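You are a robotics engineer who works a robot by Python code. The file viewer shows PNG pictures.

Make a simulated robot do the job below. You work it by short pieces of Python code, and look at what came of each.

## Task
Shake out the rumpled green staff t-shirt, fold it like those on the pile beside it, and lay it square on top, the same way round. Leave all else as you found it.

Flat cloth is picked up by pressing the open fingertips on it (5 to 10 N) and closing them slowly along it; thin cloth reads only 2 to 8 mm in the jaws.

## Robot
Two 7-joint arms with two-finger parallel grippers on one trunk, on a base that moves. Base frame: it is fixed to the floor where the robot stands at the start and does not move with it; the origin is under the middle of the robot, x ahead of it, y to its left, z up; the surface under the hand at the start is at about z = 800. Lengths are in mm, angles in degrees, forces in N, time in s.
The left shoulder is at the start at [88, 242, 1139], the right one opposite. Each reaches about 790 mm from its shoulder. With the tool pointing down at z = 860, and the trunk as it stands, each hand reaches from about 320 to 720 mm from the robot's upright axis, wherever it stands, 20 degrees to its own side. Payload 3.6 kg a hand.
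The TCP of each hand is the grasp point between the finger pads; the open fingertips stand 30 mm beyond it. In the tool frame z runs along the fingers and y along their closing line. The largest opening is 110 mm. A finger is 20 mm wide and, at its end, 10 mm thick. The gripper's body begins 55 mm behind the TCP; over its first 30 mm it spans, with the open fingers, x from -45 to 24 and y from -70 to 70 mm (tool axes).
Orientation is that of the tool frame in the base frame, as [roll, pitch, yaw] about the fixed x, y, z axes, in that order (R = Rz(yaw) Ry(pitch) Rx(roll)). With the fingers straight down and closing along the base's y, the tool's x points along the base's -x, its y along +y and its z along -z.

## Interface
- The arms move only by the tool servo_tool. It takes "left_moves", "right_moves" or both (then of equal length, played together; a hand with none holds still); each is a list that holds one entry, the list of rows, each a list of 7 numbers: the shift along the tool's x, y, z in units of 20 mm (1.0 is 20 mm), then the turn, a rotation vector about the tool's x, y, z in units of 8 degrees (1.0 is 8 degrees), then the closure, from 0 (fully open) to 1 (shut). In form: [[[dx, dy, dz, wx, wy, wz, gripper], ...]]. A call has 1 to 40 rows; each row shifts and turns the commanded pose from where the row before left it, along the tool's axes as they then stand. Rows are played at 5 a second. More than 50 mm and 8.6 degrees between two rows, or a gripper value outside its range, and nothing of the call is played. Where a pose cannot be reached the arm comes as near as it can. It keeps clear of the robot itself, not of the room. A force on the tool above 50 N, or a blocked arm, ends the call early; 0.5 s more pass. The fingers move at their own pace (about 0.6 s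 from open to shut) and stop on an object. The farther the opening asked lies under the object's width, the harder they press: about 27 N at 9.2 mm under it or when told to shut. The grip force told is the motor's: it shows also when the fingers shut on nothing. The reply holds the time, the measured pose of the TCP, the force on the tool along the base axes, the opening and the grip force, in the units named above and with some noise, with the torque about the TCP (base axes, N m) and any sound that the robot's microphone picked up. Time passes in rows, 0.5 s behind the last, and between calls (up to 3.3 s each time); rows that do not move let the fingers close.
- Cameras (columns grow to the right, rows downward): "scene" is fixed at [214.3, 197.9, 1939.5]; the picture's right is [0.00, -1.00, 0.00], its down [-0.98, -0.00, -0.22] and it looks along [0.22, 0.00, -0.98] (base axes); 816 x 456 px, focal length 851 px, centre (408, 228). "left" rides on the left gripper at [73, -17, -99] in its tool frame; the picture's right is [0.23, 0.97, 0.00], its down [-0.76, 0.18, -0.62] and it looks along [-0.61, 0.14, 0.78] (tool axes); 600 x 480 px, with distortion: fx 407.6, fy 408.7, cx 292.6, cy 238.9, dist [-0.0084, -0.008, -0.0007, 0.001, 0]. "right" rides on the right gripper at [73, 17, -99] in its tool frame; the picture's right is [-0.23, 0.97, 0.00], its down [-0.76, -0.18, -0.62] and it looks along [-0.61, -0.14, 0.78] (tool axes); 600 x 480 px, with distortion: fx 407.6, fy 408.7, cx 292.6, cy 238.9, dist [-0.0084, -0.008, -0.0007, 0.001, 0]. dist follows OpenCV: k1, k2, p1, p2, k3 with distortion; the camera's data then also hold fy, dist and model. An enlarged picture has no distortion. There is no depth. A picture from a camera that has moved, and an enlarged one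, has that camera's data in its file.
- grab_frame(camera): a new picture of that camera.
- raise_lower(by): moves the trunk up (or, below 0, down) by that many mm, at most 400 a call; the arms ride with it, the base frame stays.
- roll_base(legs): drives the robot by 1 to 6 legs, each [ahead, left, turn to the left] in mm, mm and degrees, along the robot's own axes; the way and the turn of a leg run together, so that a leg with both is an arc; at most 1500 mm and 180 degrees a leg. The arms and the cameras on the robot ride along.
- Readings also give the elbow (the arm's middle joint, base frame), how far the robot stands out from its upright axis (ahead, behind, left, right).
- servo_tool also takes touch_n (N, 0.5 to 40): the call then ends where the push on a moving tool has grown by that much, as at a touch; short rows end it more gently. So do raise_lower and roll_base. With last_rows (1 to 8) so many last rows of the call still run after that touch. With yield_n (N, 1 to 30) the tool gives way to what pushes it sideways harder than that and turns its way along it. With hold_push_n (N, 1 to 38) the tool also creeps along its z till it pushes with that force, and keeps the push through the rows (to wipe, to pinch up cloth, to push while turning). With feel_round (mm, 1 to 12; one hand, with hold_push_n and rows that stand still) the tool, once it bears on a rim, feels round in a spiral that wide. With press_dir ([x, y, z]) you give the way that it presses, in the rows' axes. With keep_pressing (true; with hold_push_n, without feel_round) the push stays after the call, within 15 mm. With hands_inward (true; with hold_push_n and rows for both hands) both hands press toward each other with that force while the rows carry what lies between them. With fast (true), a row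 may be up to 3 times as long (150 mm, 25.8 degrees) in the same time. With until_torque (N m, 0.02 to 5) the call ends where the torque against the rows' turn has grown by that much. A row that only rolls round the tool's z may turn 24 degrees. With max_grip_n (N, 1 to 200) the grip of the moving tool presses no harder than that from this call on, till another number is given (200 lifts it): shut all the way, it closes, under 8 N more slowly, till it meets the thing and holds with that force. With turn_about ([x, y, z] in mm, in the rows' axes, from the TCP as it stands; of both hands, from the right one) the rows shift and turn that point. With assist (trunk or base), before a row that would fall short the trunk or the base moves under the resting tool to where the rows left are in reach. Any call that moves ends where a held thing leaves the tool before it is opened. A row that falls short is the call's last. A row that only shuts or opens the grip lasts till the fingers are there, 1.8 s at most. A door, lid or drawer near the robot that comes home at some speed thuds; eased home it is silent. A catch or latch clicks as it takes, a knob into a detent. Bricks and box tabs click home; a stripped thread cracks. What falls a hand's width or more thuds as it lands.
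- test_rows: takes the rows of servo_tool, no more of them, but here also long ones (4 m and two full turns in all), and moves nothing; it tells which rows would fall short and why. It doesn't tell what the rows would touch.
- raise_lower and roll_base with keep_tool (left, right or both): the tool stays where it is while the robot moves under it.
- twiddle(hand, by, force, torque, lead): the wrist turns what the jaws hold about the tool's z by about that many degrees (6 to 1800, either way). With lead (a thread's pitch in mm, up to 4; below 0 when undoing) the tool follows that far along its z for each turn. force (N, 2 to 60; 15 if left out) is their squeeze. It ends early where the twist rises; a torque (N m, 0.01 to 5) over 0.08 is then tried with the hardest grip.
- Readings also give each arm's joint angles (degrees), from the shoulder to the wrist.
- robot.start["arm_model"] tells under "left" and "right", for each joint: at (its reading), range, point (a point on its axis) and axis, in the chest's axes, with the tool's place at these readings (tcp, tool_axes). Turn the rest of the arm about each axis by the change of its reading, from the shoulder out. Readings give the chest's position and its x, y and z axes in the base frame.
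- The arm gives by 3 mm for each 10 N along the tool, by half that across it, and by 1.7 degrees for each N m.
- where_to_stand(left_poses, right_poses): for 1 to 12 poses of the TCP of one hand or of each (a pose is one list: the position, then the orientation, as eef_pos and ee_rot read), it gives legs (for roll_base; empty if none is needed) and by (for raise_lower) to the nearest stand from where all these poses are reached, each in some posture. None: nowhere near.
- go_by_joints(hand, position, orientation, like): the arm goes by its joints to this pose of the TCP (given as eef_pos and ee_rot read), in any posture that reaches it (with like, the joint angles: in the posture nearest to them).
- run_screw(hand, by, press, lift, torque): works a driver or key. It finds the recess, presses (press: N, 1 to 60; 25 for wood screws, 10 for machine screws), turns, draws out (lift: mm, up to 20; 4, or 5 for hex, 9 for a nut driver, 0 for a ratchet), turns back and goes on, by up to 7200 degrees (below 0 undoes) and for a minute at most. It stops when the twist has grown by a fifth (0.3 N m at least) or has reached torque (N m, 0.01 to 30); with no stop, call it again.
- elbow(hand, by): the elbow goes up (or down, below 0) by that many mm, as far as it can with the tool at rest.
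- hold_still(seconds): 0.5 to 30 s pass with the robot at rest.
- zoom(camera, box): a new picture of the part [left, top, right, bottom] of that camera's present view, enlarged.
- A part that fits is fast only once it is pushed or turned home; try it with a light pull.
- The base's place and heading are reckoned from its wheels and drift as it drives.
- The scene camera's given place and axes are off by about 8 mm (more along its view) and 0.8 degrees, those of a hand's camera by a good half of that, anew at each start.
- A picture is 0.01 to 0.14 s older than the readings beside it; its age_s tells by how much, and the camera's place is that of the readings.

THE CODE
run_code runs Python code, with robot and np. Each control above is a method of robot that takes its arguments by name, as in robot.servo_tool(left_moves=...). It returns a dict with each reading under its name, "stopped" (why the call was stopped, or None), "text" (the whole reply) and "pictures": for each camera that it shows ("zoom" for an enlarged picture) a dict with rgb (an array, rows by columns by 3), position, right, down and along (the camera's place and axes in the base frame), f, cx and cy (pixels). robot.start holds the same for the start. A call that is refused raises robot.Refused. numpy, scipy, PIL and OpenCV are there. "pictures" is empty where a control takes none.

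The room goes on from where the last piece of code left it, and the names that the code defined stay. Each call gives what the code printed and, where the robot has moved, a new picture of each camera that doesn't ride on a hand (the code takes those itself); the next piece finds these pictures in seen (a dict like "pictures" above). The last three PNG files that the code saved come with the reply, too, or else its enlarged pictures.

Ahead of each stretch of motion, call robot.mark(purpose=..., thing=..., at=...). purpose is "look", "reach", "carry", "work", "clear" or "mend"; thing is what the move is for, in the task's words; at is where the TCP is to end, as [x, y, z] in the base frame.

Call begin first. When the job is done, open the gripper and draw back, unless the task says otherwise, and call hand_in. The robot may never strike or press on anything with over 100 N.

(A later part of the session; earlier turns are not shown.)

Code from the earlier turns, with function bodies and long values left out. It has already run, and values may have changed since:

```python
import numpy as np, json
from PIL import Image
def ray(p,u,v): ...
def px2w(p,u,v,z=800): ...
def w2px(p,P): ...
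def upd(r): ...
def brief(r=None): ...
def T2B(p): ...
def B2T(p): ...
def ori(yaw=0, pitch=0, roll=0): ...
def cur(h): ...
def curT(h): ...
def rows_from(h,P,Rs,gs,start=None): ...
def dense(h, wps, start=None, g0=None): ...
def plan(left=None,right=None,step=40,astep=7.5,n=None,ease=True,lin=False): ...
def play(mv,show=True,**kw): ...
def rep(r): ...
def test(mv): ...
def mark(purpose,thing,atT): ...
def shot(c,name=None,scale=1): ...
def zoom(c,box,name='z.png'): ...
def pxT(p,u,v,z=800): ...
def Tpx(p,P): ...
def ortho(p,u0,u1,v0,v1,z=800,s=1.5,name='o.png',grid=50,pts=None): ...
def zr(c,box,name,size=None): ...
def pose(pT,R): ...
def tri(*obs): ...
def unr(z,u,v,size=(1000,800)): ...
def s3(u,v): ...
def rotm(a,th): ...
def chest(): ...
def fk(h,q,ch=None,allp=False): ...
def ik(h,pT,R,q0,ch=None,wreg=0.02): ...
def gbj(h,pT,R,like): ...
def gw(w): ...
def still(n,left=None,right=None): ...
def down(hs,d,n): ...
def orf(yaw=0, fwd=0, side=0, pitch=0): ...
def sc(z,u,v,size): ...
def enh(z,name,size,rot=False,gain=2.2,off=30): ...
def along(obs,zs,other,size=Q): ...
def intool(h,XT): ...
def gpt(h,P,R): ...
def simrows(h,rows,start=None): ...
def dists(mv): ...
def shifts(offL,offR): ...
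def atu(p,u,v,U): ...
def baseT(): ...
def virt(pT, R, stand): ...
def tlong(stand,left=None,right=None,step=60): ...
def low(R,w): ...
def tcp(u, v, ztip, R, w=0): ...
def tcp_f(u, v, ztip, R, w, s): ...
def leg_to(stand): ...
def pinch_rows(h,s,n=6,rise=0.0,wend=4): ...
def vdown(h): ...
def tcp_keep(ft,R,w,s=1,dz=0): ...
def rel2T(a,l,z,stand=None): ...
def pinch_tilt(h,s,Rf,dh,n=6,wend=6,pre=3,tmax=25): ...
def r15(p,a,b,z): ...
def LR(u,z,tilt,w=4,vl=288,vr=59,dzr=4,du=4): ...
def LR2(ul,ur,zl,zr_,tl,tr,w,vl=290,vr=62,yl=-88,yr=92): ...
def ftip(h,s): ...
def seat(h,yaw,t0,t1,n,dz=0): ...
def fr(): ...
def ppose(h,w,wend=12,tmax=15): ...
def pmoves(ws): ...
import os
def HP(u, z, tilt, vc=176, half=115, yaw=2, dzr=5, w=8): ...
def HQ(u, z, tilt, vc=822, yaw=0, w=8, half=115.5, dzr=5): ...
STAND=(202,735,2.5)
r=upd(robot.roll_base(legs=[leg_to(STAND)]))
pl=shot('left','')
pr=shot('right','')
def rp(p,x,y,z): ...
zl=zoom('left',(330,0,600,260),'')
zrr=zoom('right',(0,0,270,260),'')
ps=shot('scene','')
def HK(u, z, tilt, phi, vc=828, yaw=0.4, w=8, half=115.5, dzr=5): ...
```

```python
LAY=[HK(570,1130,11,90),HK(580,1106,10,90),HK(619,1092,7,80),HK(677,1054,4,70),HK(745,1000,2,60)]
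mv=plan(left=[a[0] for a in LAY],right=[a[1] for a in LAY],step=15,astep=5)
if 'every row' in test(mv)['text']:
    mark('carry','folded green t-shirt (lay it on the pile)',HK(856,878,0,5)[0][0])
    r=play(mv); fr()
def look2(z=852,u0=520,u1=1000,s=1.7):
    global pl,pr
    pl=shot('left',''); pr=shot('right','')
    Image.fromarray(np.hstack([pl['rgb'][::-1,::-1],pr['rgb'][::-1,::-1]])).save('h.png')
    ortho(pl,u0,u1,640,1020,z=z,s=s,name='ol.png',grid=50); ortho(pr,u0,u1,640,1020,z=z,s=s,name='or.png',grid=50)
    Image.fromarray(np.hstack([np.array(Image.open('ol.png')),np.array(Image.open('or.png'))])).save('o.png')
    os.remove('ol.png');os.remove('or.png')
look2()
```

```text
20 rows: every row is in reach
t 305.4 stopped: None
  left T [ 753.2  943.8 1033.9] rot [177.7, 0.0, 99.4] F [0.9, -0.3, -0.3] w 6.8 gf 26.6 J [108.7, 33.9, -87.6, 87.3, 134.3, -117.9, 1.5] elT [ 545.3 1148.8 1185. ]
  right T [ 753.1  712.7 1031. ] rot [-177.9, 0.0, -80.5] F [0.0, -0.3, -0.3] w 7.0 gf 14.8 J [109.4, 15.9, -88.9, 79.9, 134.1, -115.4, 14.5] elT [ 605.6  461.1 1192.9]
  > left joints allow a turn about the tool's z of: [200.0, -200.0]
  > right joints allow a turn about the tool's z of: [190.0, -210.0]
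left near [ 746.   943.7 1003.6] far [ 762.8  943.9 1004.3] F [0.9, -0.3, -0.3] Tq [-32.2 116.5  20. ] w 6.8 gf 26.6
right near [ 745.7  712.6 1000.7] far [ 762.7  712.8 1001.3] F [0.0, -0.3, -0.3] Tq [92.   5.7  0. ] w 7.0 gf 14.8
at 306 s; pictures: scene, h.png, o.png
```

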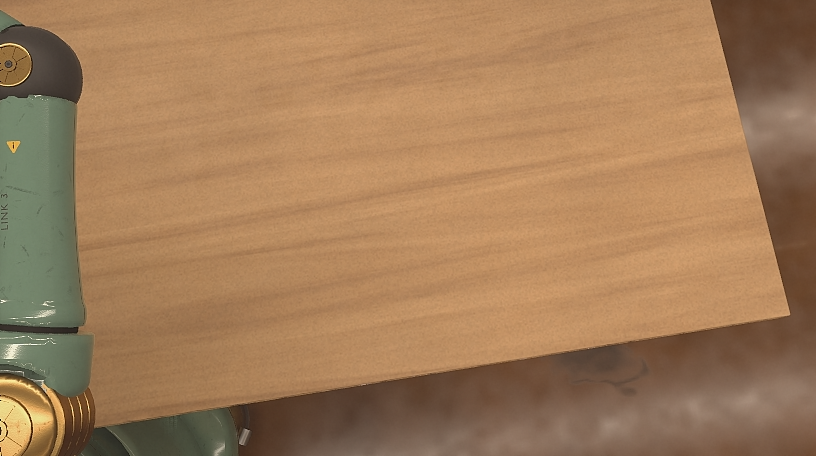

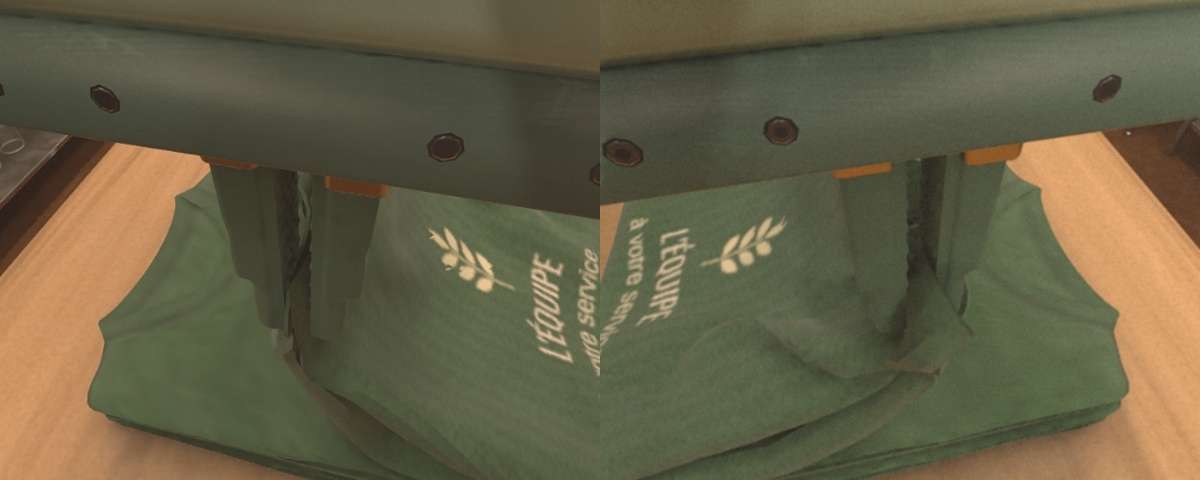

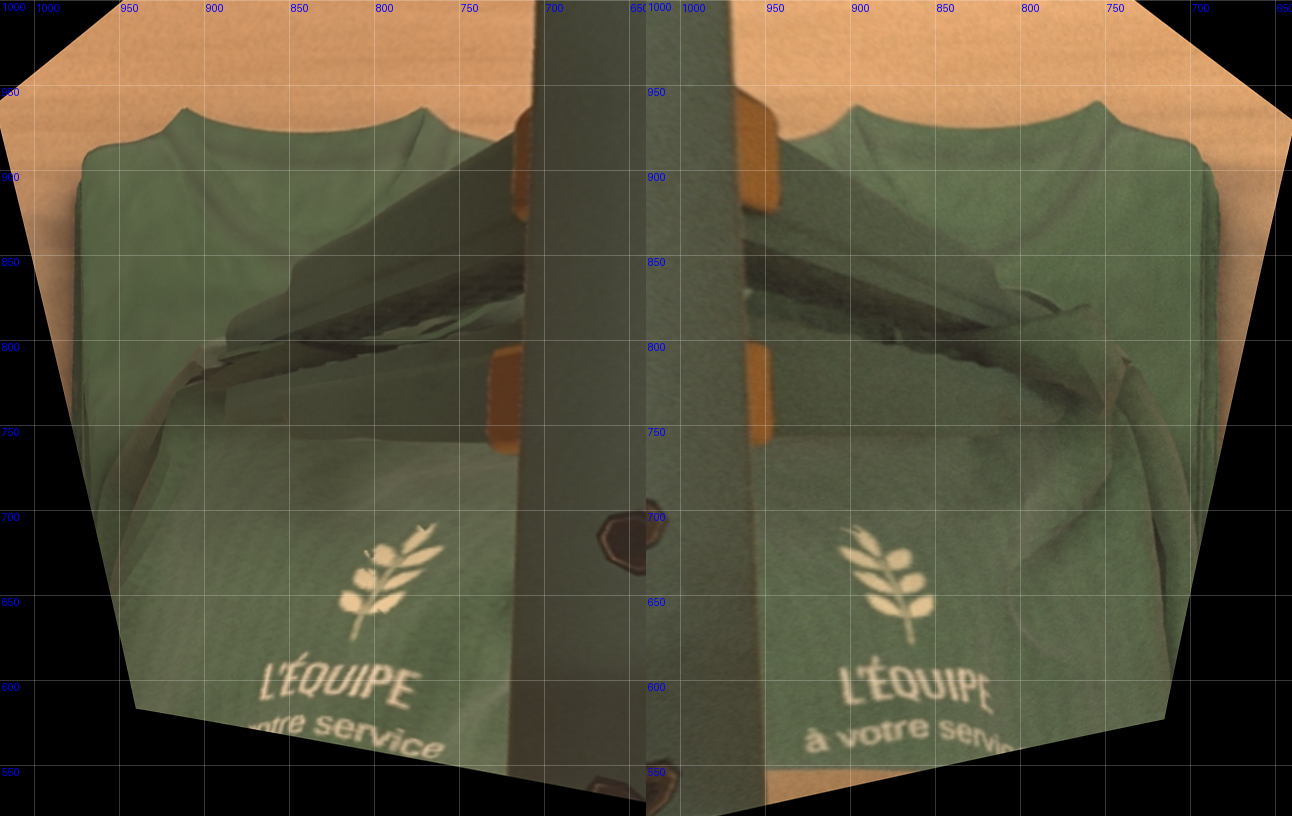

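```python
def t2(a,b): return tri((pl,599-a[0],479-a[1]),(pr,599-b[0],479-b[1]))
print('stem bottom',t2((513,290),(102,265)))
print('emblem top',t2((430,229),(186,217)))
print('L corner',t2((572,362),(76,229)))
print('neck L',t2((100,323),(440,186)),'neck R',t2((177,199),(518,313)))
zr('left',(0,80,240,300),'z1.png',(800,733)); zr('right',(360,80,600,300),'z2.png',(800,733));
```

```text
stem bottom (array([635.5, 837.1, 883.3]), [0.5, 0.5])
emblem top (array([702.1, 831.7, 927. ]), [0.3, 0.3])
L corner (array([606.2, 882.4, 878.8]), [3.8, 3.8])
neck L (array([944.3, 907.7, 841.6]), [2.0, 2.0]) neck R (array([947.7, 759. , 836.5]), [2.9, 2.9])
at 306 s; pictures: z1.png, z2.png
```

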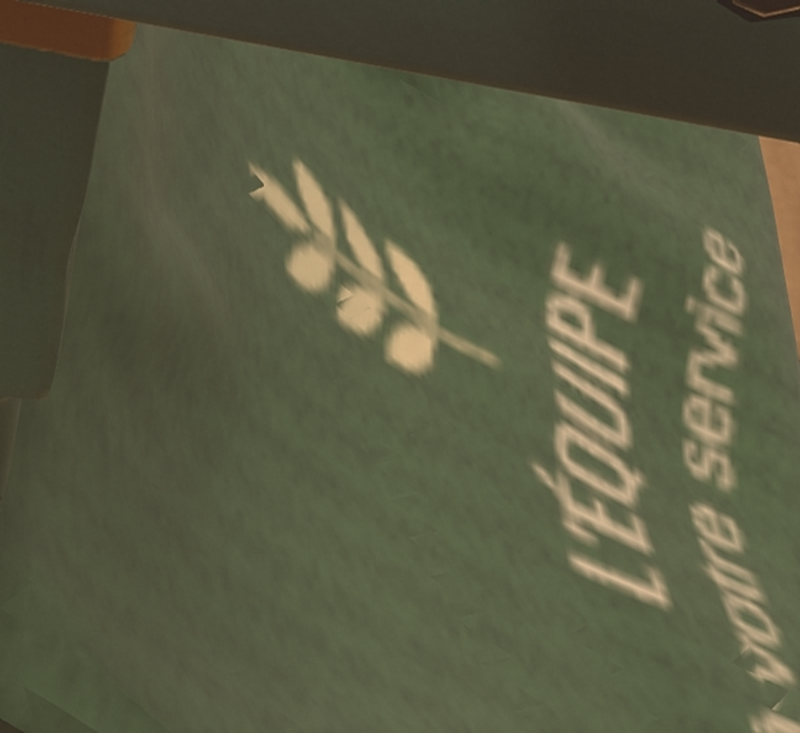

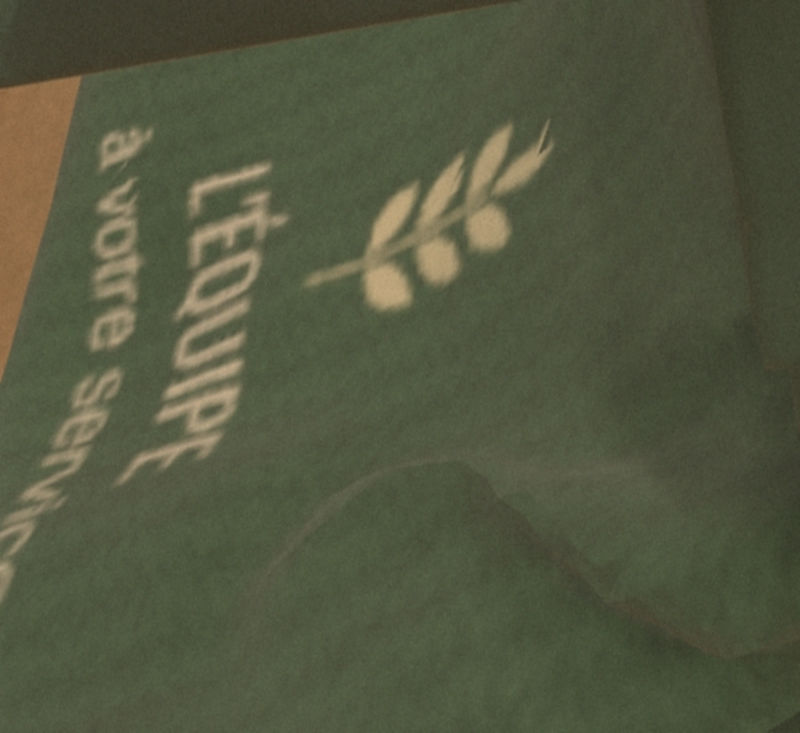

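```python
LAY=[HK(783,995,2,50,vc=827),HK(820,948,2,38,vc=826)]
mv=plan(left=[a[0] for a in LAY],right=[a[1] for a in LAY],step=11,astep=5)
if 'every row' in test(mv)['text']:
    r=play(mv,show=False); print(r['stopped']); fr()
look2(z=860)
```

```text
11 rows: every row is in reach
None
left near [822.2 941.7 951. ] far [839.  941.8 951.5] F [0.7, -0.4, -0.4] Tq [-7.2 82.1  0. ] w 6.8 gf 27.2
right near [818.7 710.5 950.4] far [835.7 710.6 951. ] F [0.4, 0.0, -0.2] Tq [71.8 69.6  0. ] w 7.0 gf 15.2
at 309 s; pictures: scene, h.png, o.png
```

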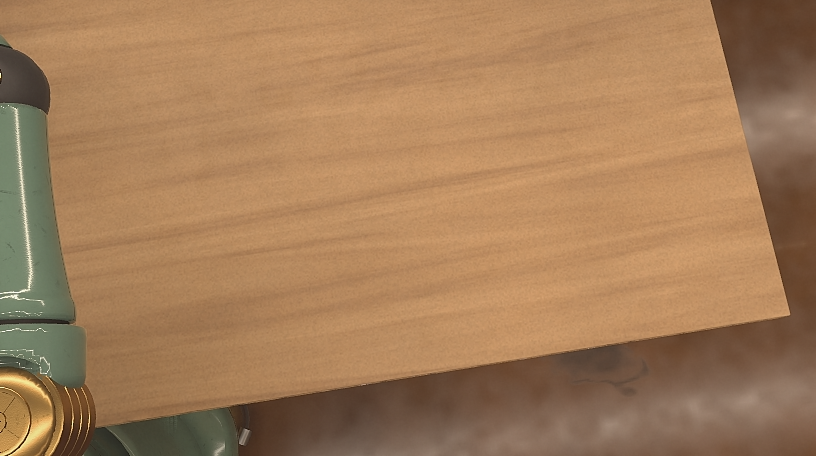

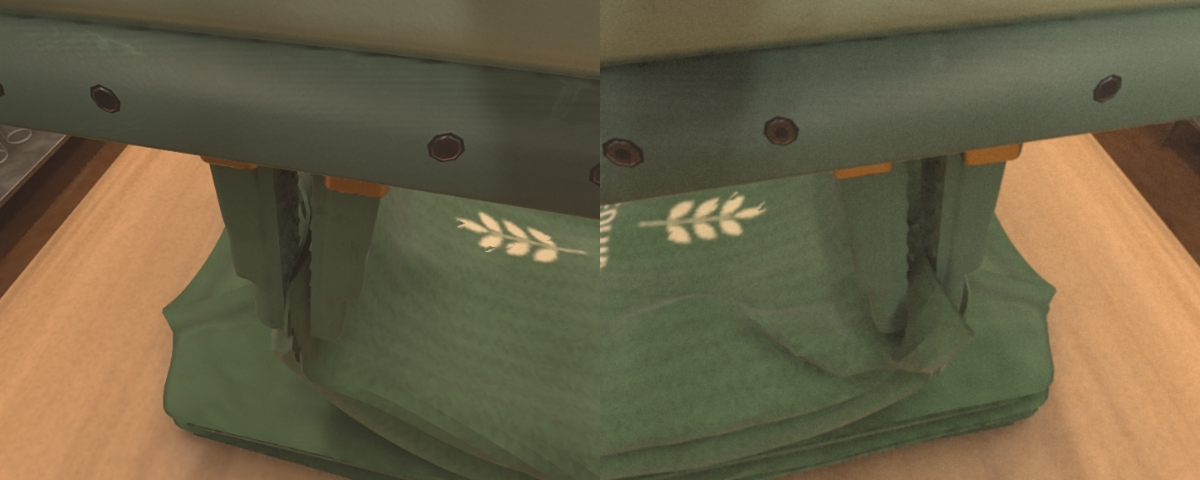

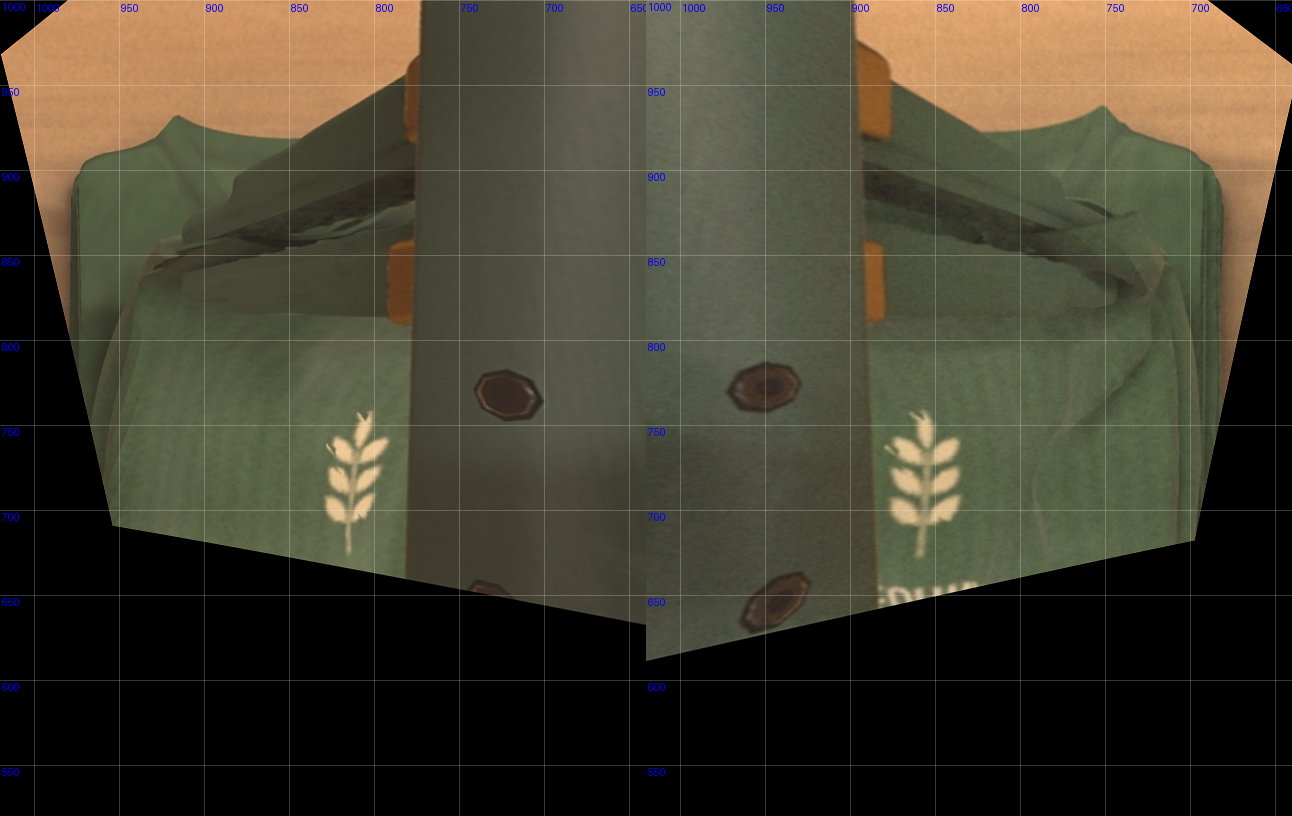

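```python
print('stem bottom',t2((588,254),(39,225)))
print('emblem top',t2((457,222),(165,207)))
print('neck L',[rp(pl,163,311,z) for z in (835,840,845)],'neck R',[rp(pr,456,290,z) for z in (835,840,845)])
print('pile L side',[rp(pl,165,408,z) for z in (840,850)],[rp(pl,330,462,z) for z in (840,850)])
print('pile R side',[rp(pr,452,385,z) for z in (840,850)],[rp(pr,250,440,z) for z in (840,850)])
zr('left',(100,0,460,180),'z1.png',(1200,600)); zr('right',(130,0,600,180),'z2.png',(1400,536));
```

```text
stem bottom (array([686.3, 835.7, 881.9]), [0.1, 0.1])
emblem top (array([763.9, 831.3, 887.2]), [0.2, 0.2])
neck L [array([945. , 905.6, 835. ]), array([942.2, 907.8, 840. ]), array([939.4, 910.1, 845. ])] neck R [array([952.7, 763.1, 835. ]), array([949.7, 760.5, 840. ]), array([946.7, 757.9, 845. ])]
pile L side [array([912.6, 965.5, 840. ]), array([908.3, 967.5, 850. ])] [array([815. , 970.9, 840. ]), array([814.7, 972.7, 850. ])]
pile R side [array([917.6, 699.5, 840. ]), array([912.9, 696.9, 850. ])] [array([796.6, 695.2, 840. ]), array([797. , 692.7, 850. ])]
at 309 s; pictures: z1.png, z2.png
```

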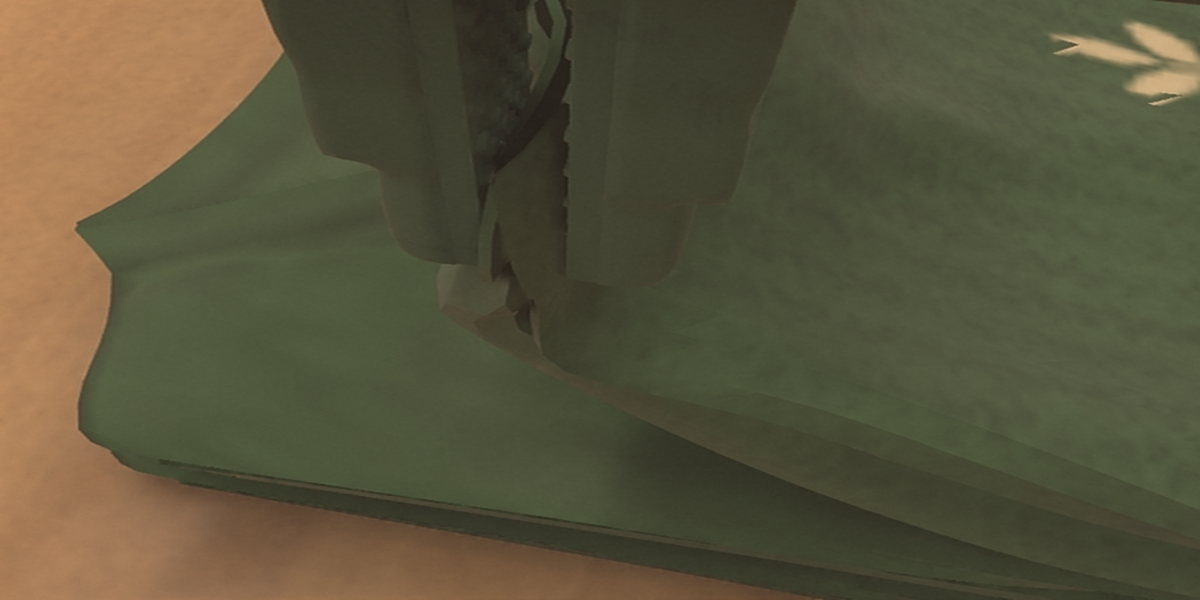

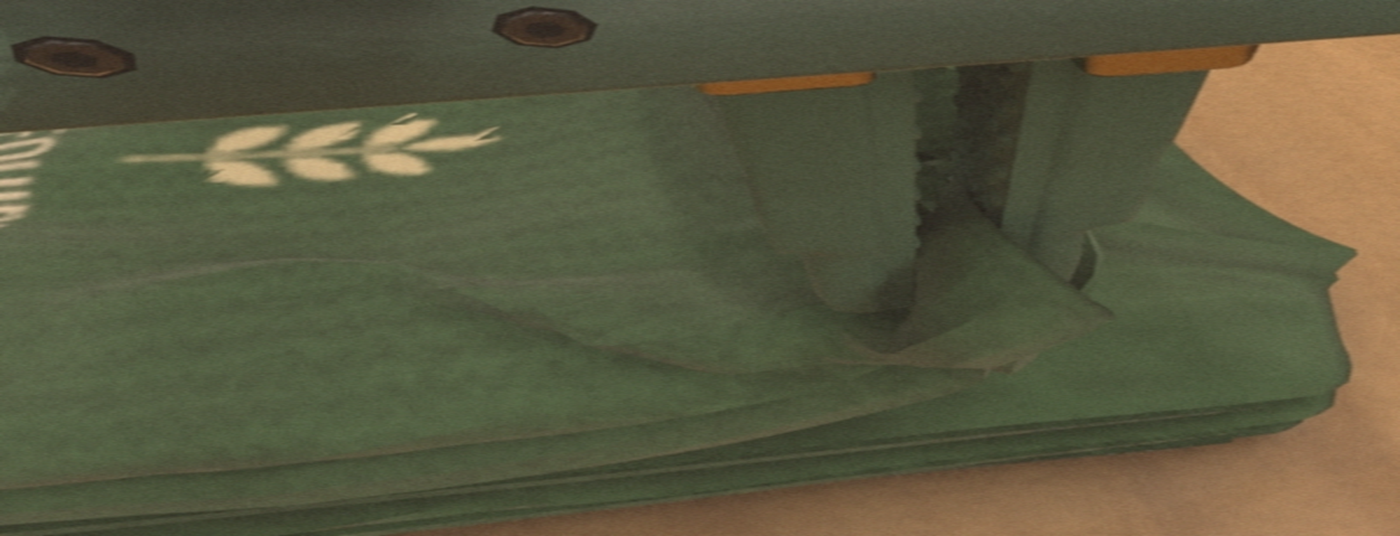

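```python
def HK(u,z,tilt,phi,vc=831,yaw=0.4,w=8,half=115.5,dzr=5,sk=2.5):
    a=orf(-90+yaw,tilt);b=orf(90+yaw,tilt)
    g=1.0 if w<=8 else gw(w)
    y=np.radians(yaw+1.2*phi/90); d=np.array([-np.sin(y),np.cos(y),0])*half+sk*np.array([np.cos(np.radians(phi)),0,np.sin(np.radians(phi))]); c=np.array([u,vc,z],float)
    return (tcp_keep(c+d,a,w,-1),a,g),(tcp_keep(c-d+[0,0,dzr],b,w,1),b,g)
LAY=[HK(846,915,2,25,vc=830),HK(860,886,3,5)]
REL=[HK(862,882,10,0,w=35),HK(872,880,17,0,w=60),HK(895,878,25,0,w=65),HK(922,880,32,0,w=65)]
test(plan(left=[a[0] for a in LAY+REL],right=[a[1] for a in LAY+REL],step=11,astep=5))
mv=plan(left=[a[0] for a in LAY],right=[a[1] for a in LAY],step=10,astep=5)
if 'every row' in test(mv)['text']:
    r=play(mv,show=False); print(r['stopped']); fr()
look2(z=860,u0=700,s=2)
```

```text
15 rows: every row is in reach
9 rows: every row is in reach
None
left near [861.2 946.3 886.1] far [878.  946.4 887. ] F [0.2, -0.9, 0.6] Tq [ 13.6 149.7  10. ] w 6.8 gf 26.6
right near [858.2 714.5 890.5] far [875.4 714.6 891.4] F [0.1, -0.1, 0.1] Tq [74.9 89.4  0. ] w 7.2 gf 15.4
at 311 s; pictures: scene, h.png, o.png
```

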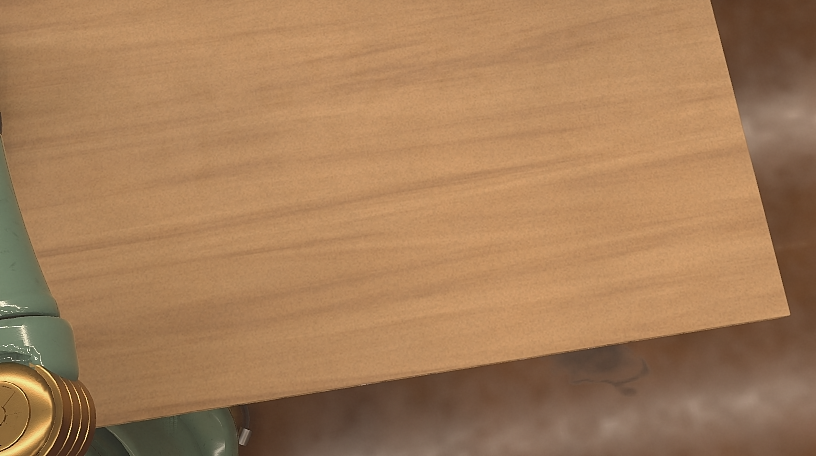

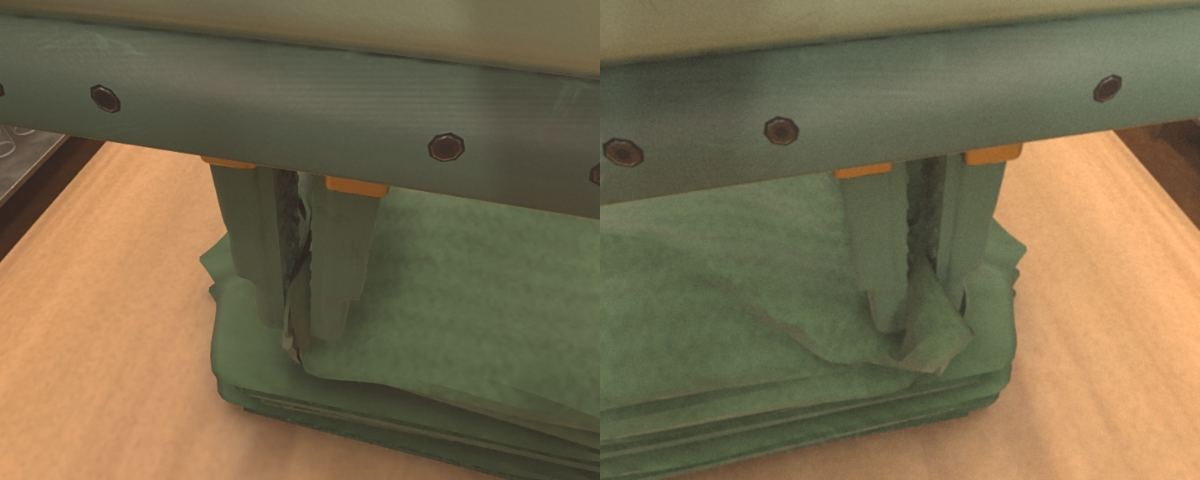

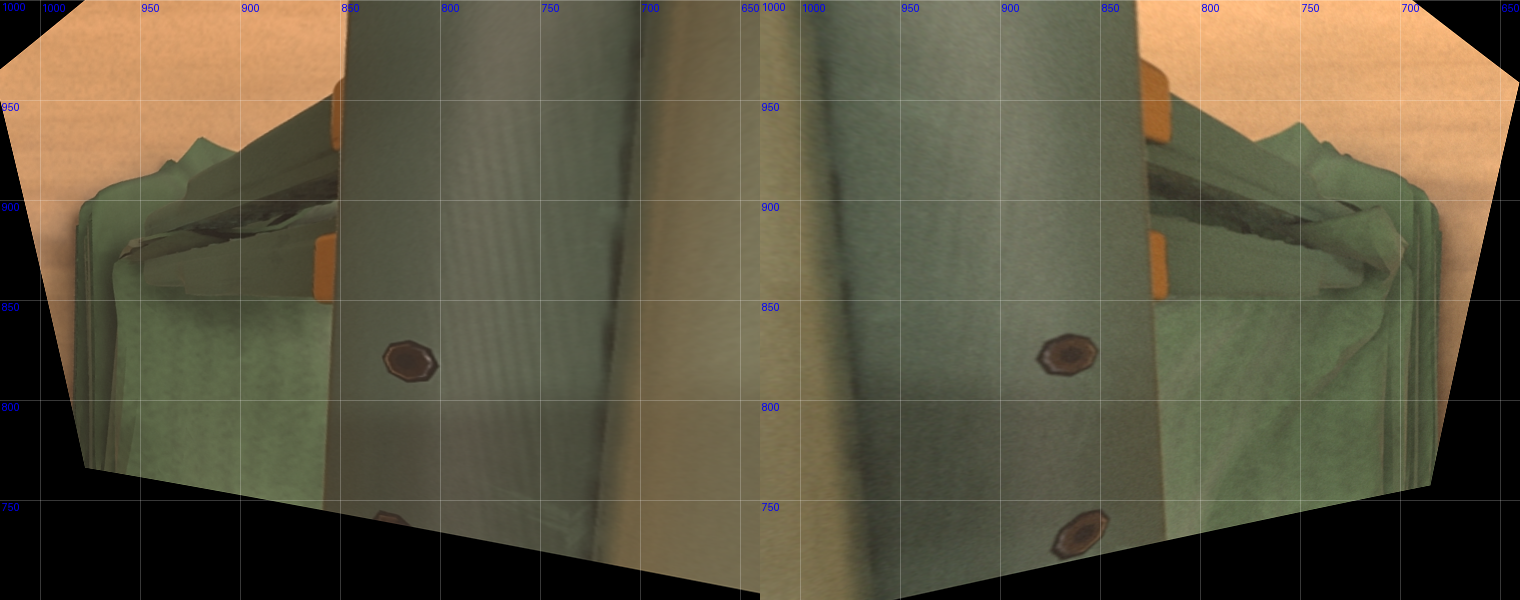

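```python
mark('clear','folded green t-shirt (let go on the pile)',REL[-1][0][0])
mv=plan(left=[a[0] for a in REL[:2]],right=[a[1] for a in REL[:2]],step=9,astep=3.5)
r=play(mv,show=False); print(r['stopped']); fr()
look2(z=865,u0=700,s=2)
```

```text
None
left near [873.8 946.6 879.8] far [941.  947.2 899.9] F [0.6, 0.1, 0.1] Tq [-5.7 92.   0. ] w 60.1 gf 0.0
right near [870.7 716.1 885.1] far [937.5 716.9 905.3] F [0.6, -0.9, -0.2] Tq [112.8  73.2  30. ] w 59.8 gf 0.0
at 313 s; pictures: scene, h.png, o.png
```

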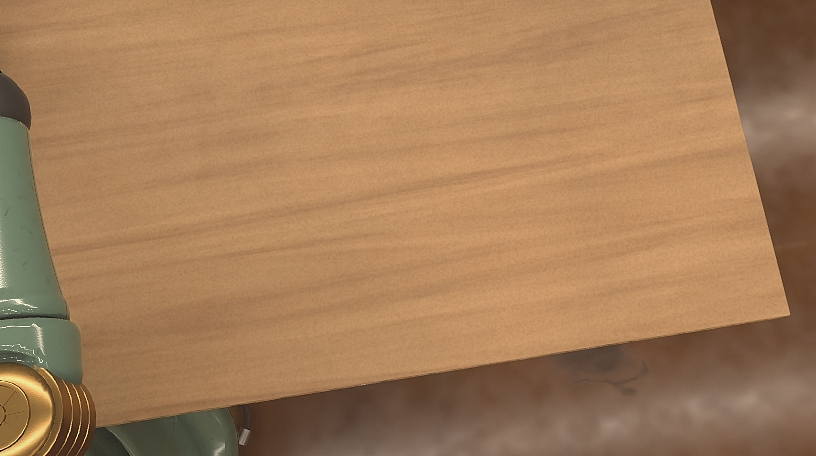

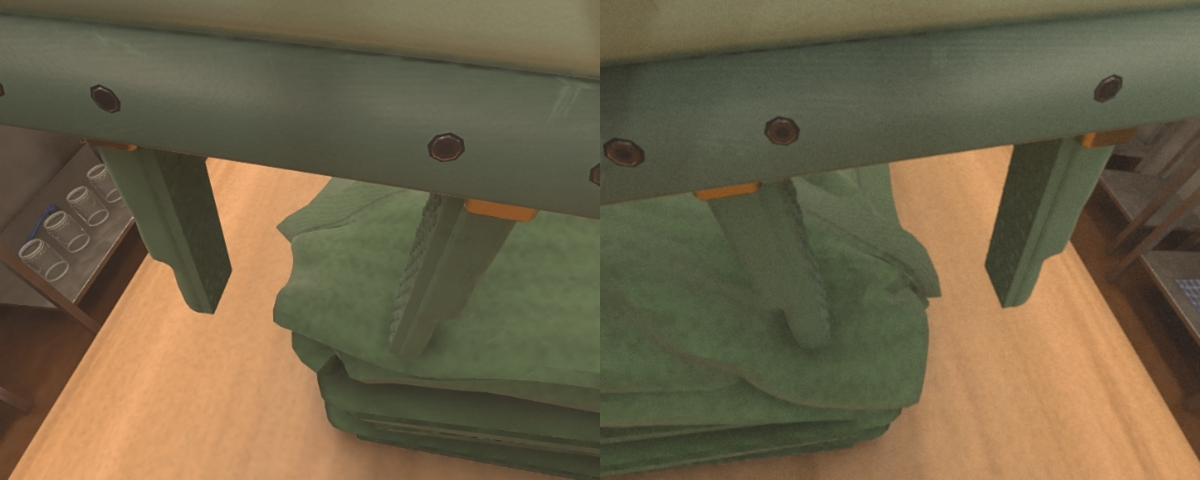

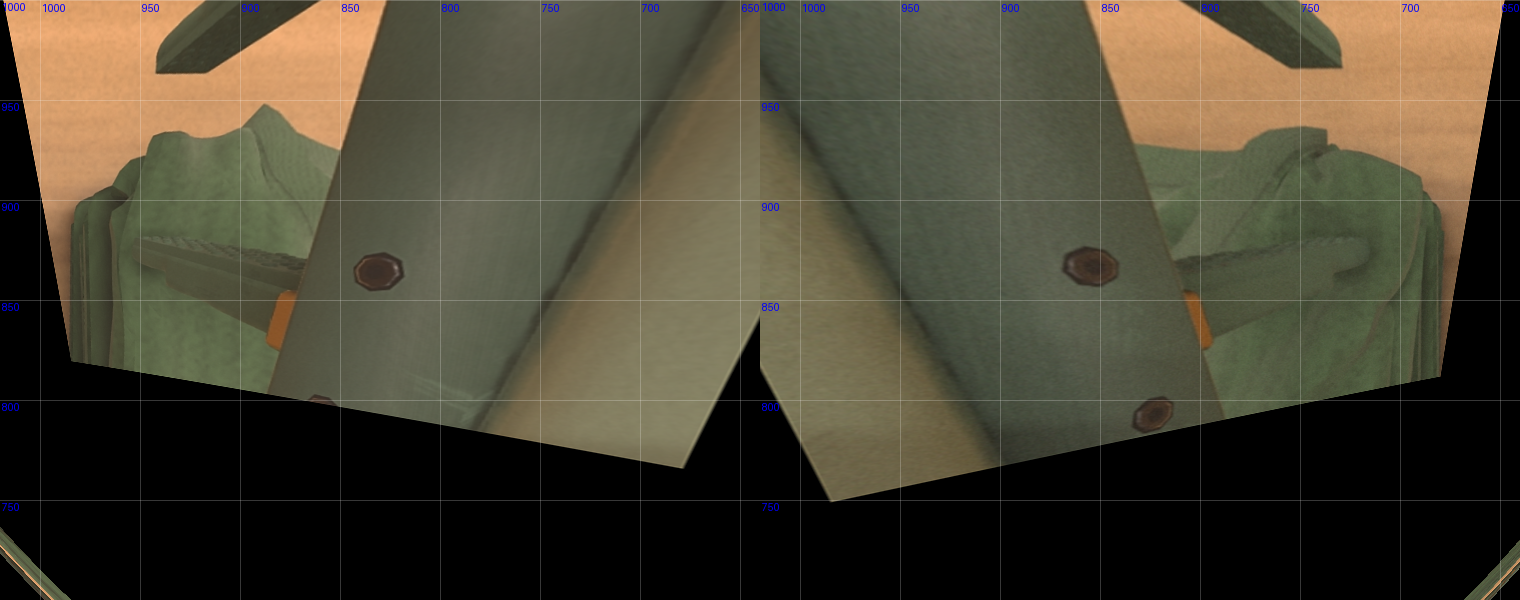

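```python
zr('left',(0,0,360,288),'z1.png',(1100,880)); zr('right',(240,0,600,288),'z2.png',(1100,880));
```

```text
at 313 s; pictures: z1.png, z2.png
```

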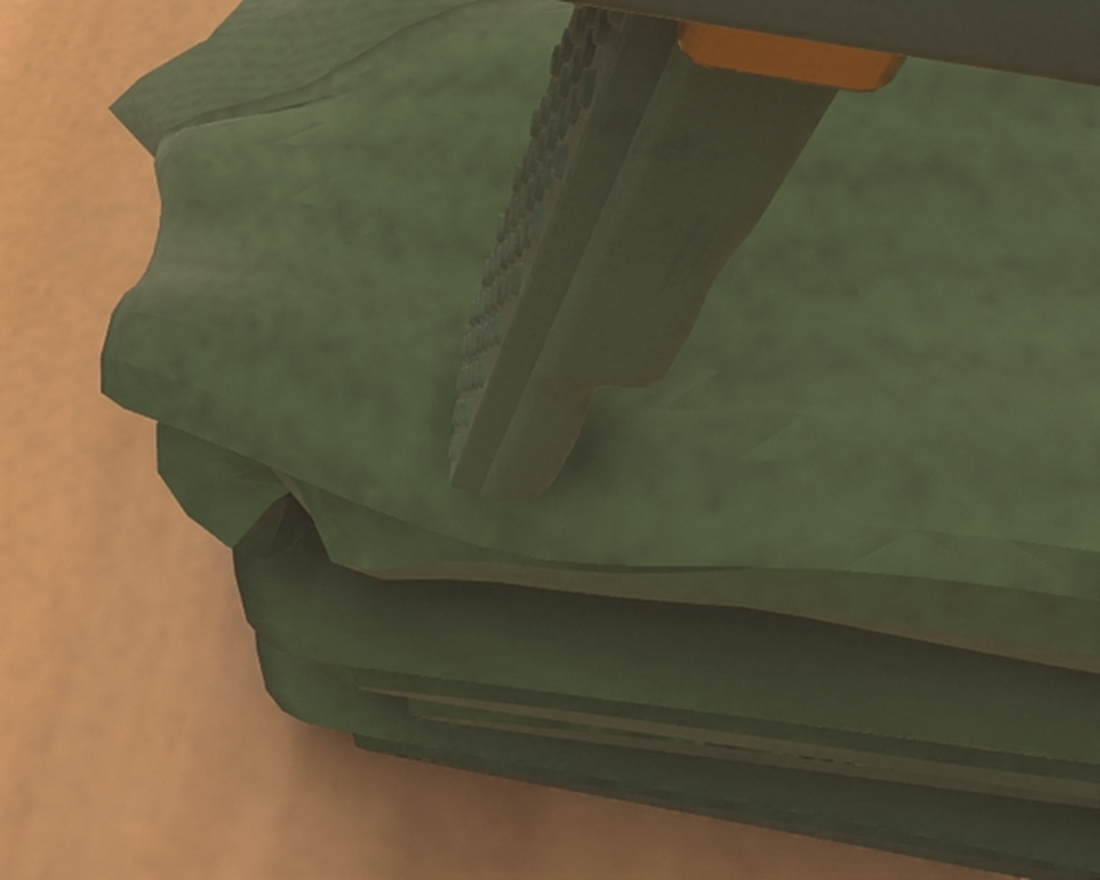

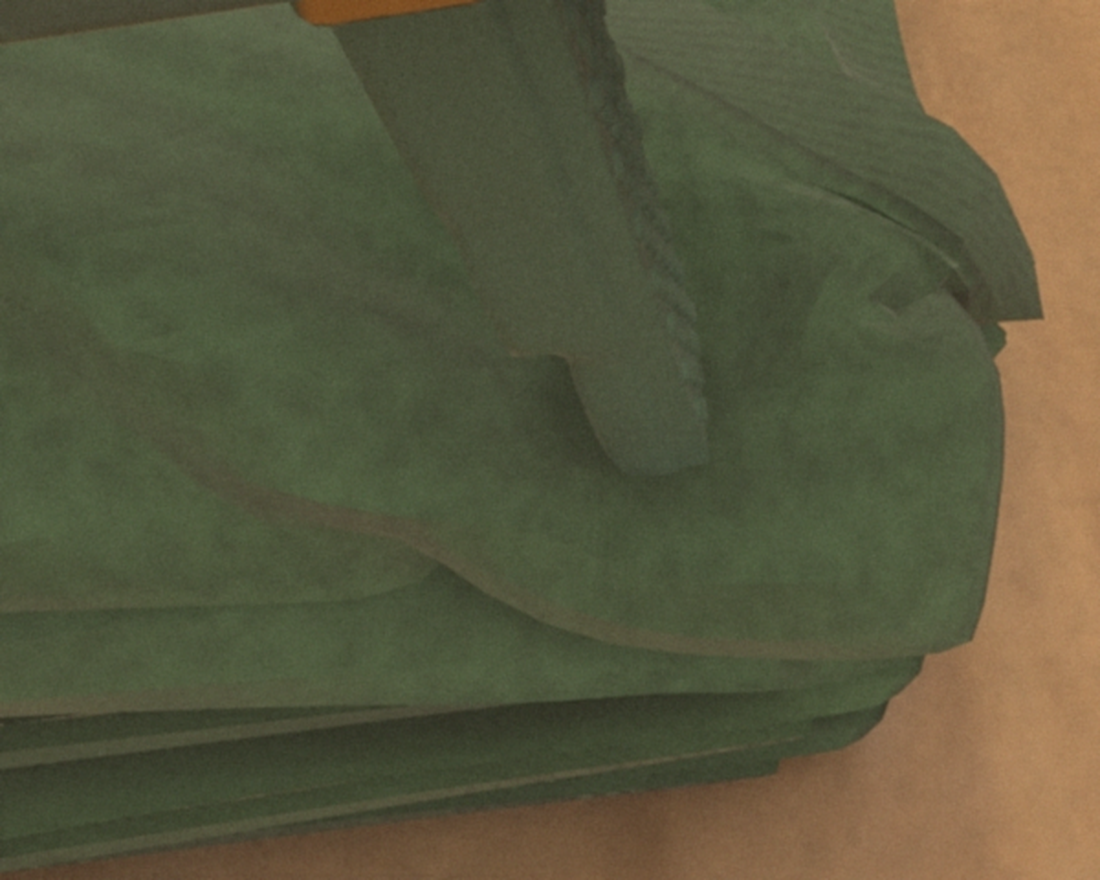

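```python
UP=[HK(872,900,17,0,w=70),HK(858,945,17,0,w=80,half=125)]
mark('clear','folded green t-shirt (lift the hands off)',UP[-1][0][0])
mv=plan(left=[a[0] for a in UP],right=[a[1] for a in UP],step=18,astep=4)
if 'every row' in test(mv)['text']:
    r=play(mv,show=False); print(r['stopped']); fr()
look2(z=868,u0=700,s=2)
zr('left',(60,0,420,288),'z1.png',(1100,880));
```

```text
5 rows: every row is in reach
None
left near [858.4 955.5 944.9] far [945.5 956.2 971.7] F [0.8, 0.1, 0.3] Tq [ -2.5 111.8   0. ] w 81.2 gf 0.0
right near [855.8 705.7 949.7] far [942.5 706.3 976.7] F [0.6, -0.4, -0.5] Tq [57.2 41.6 20. ] w 80.8 gf 0.1
at 315 s; pictures: scene, h.png, o.png, z1.png
```

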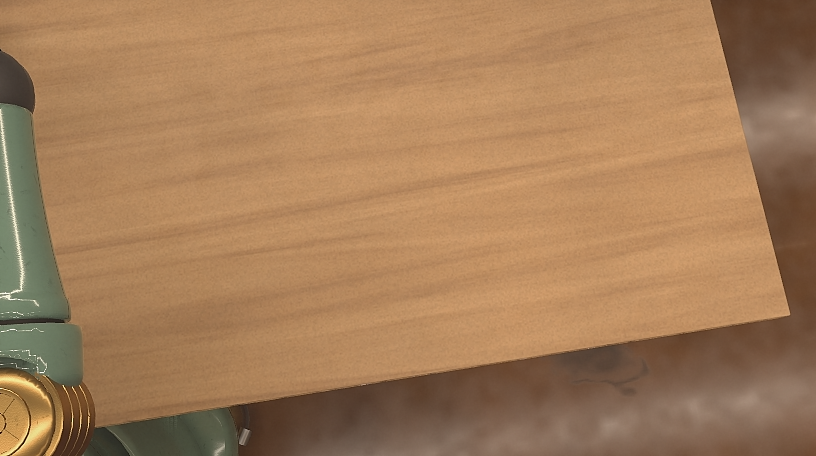

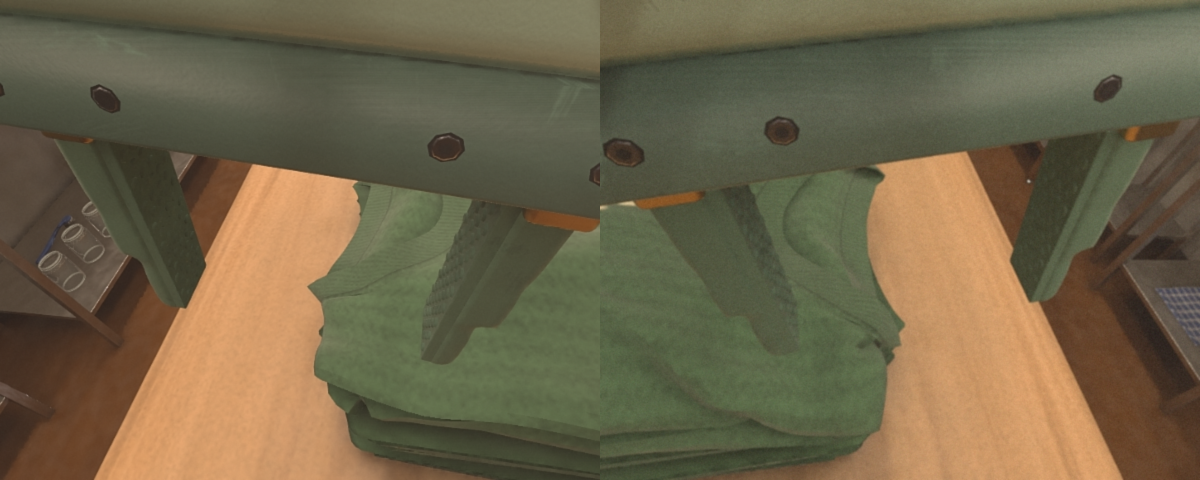

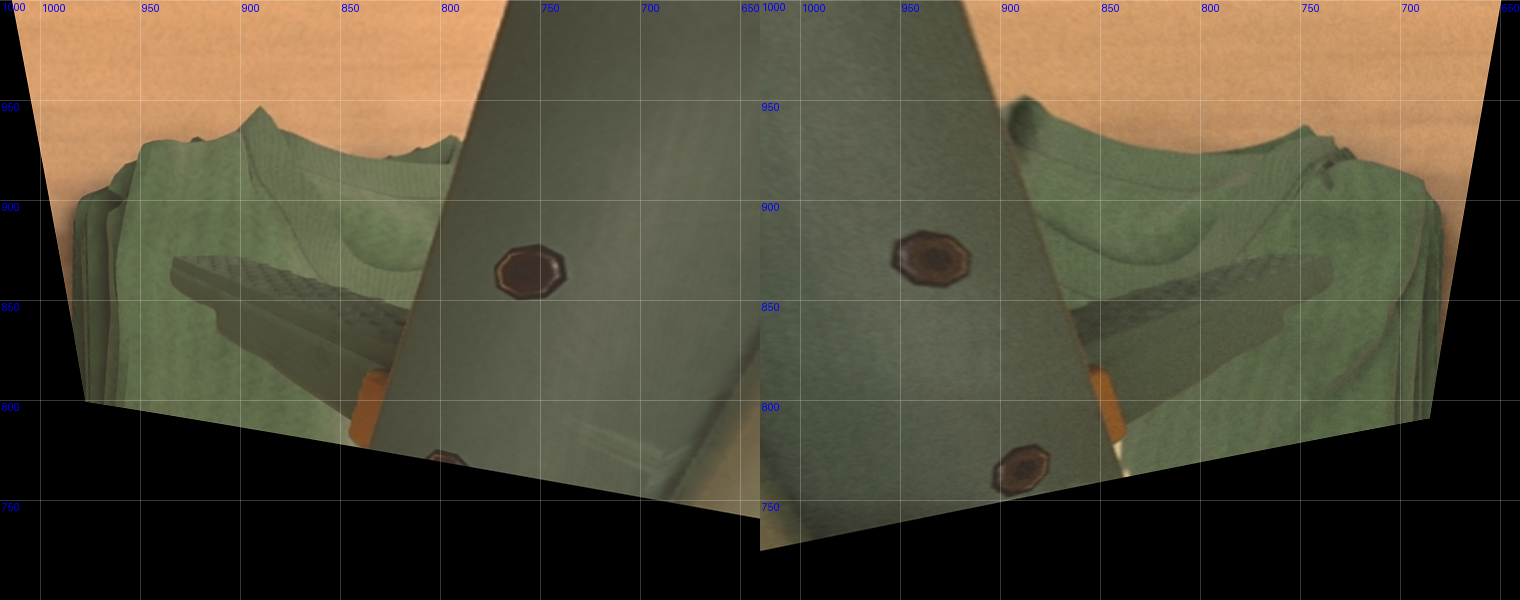

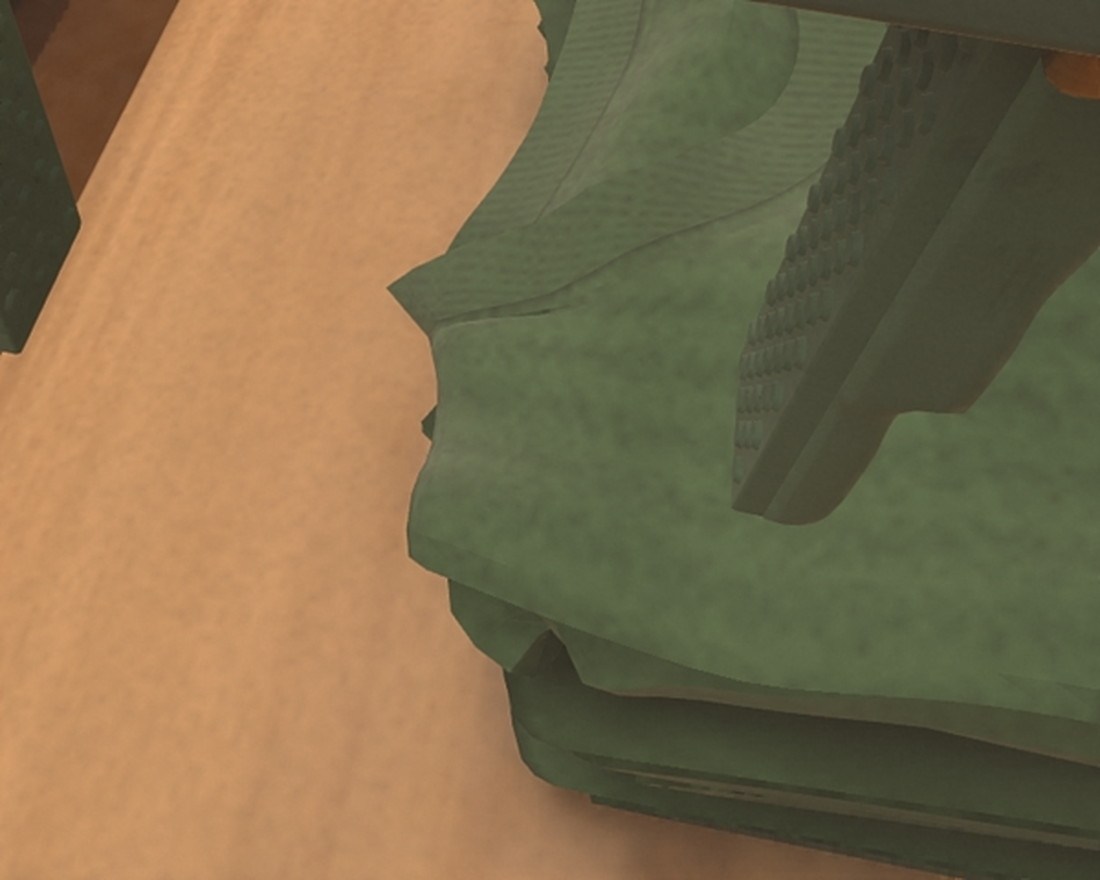

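```python
pl0,pr0=pl,pr
print('neck L',t2((307,287),(284,176)))
UP=[HK(770,1030,14,0,w=105,half=150),HK(640,1120,10,0,w=110,half=170)]
mark('clear','folded green t-shirt (draw the hands back)',UP[-1][0][0])
mv=plan(left=[a[0] for a in UP],right=[a[1] for a in UP],step=30,astep=4)
if 'every row' in test(mv)['text']:
    r=play(mv); fr()
look2(z=872,u0=520,s=1.8)
```

```text
neck L (array([950.4, 888.2, 865.3]), [2.2, 2.2])
10 rows: every row is in reach
t 317.4 stopped: None
  left T [ 695.1 1002.  1158.8] rot [169.6, -0.1, 99.5] F [1.1, 0.1, 0.2] w 109.1 gf 0.1 J [127.2, 47.2, -88.3, 100.1, 148.0, -126.1, 7.0] elT [ 478.3 1205.8 1250.9]
  right T [ 693.2  661.4 1165.3] rot [-170.1, -0.1, -80.6] F [0.5, -0.1, 0.0] w 108.7 gf 0.1 J [130.4, 27.3, -90.4, 96.3, 149.2, -119.8, 22.7] elT [ 556.4  398.8 1290. ]
  > left joints allow a turn about the tool's z of: [210.0, -200.0]
  > right joints allow a turn about the tool's z of: [180.0, -230.0]
left near [ 642.  1001.6 1118.5] far [ 759.1 1002.6 1140. ] F [1.1, 0.1, 0.2] Tq [ 12.  139.8   0. ] w 109.1 gf 0.1
right near [ 639.9  661.  1125.5] far [ 756.8  661.8 1146. ] F [0.5, -0.1, 0.0] Tq [29.1 56.1  0. ] w 108.7 gf 0.1
at 317 s; pictures: scene, h.png, o.png
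```

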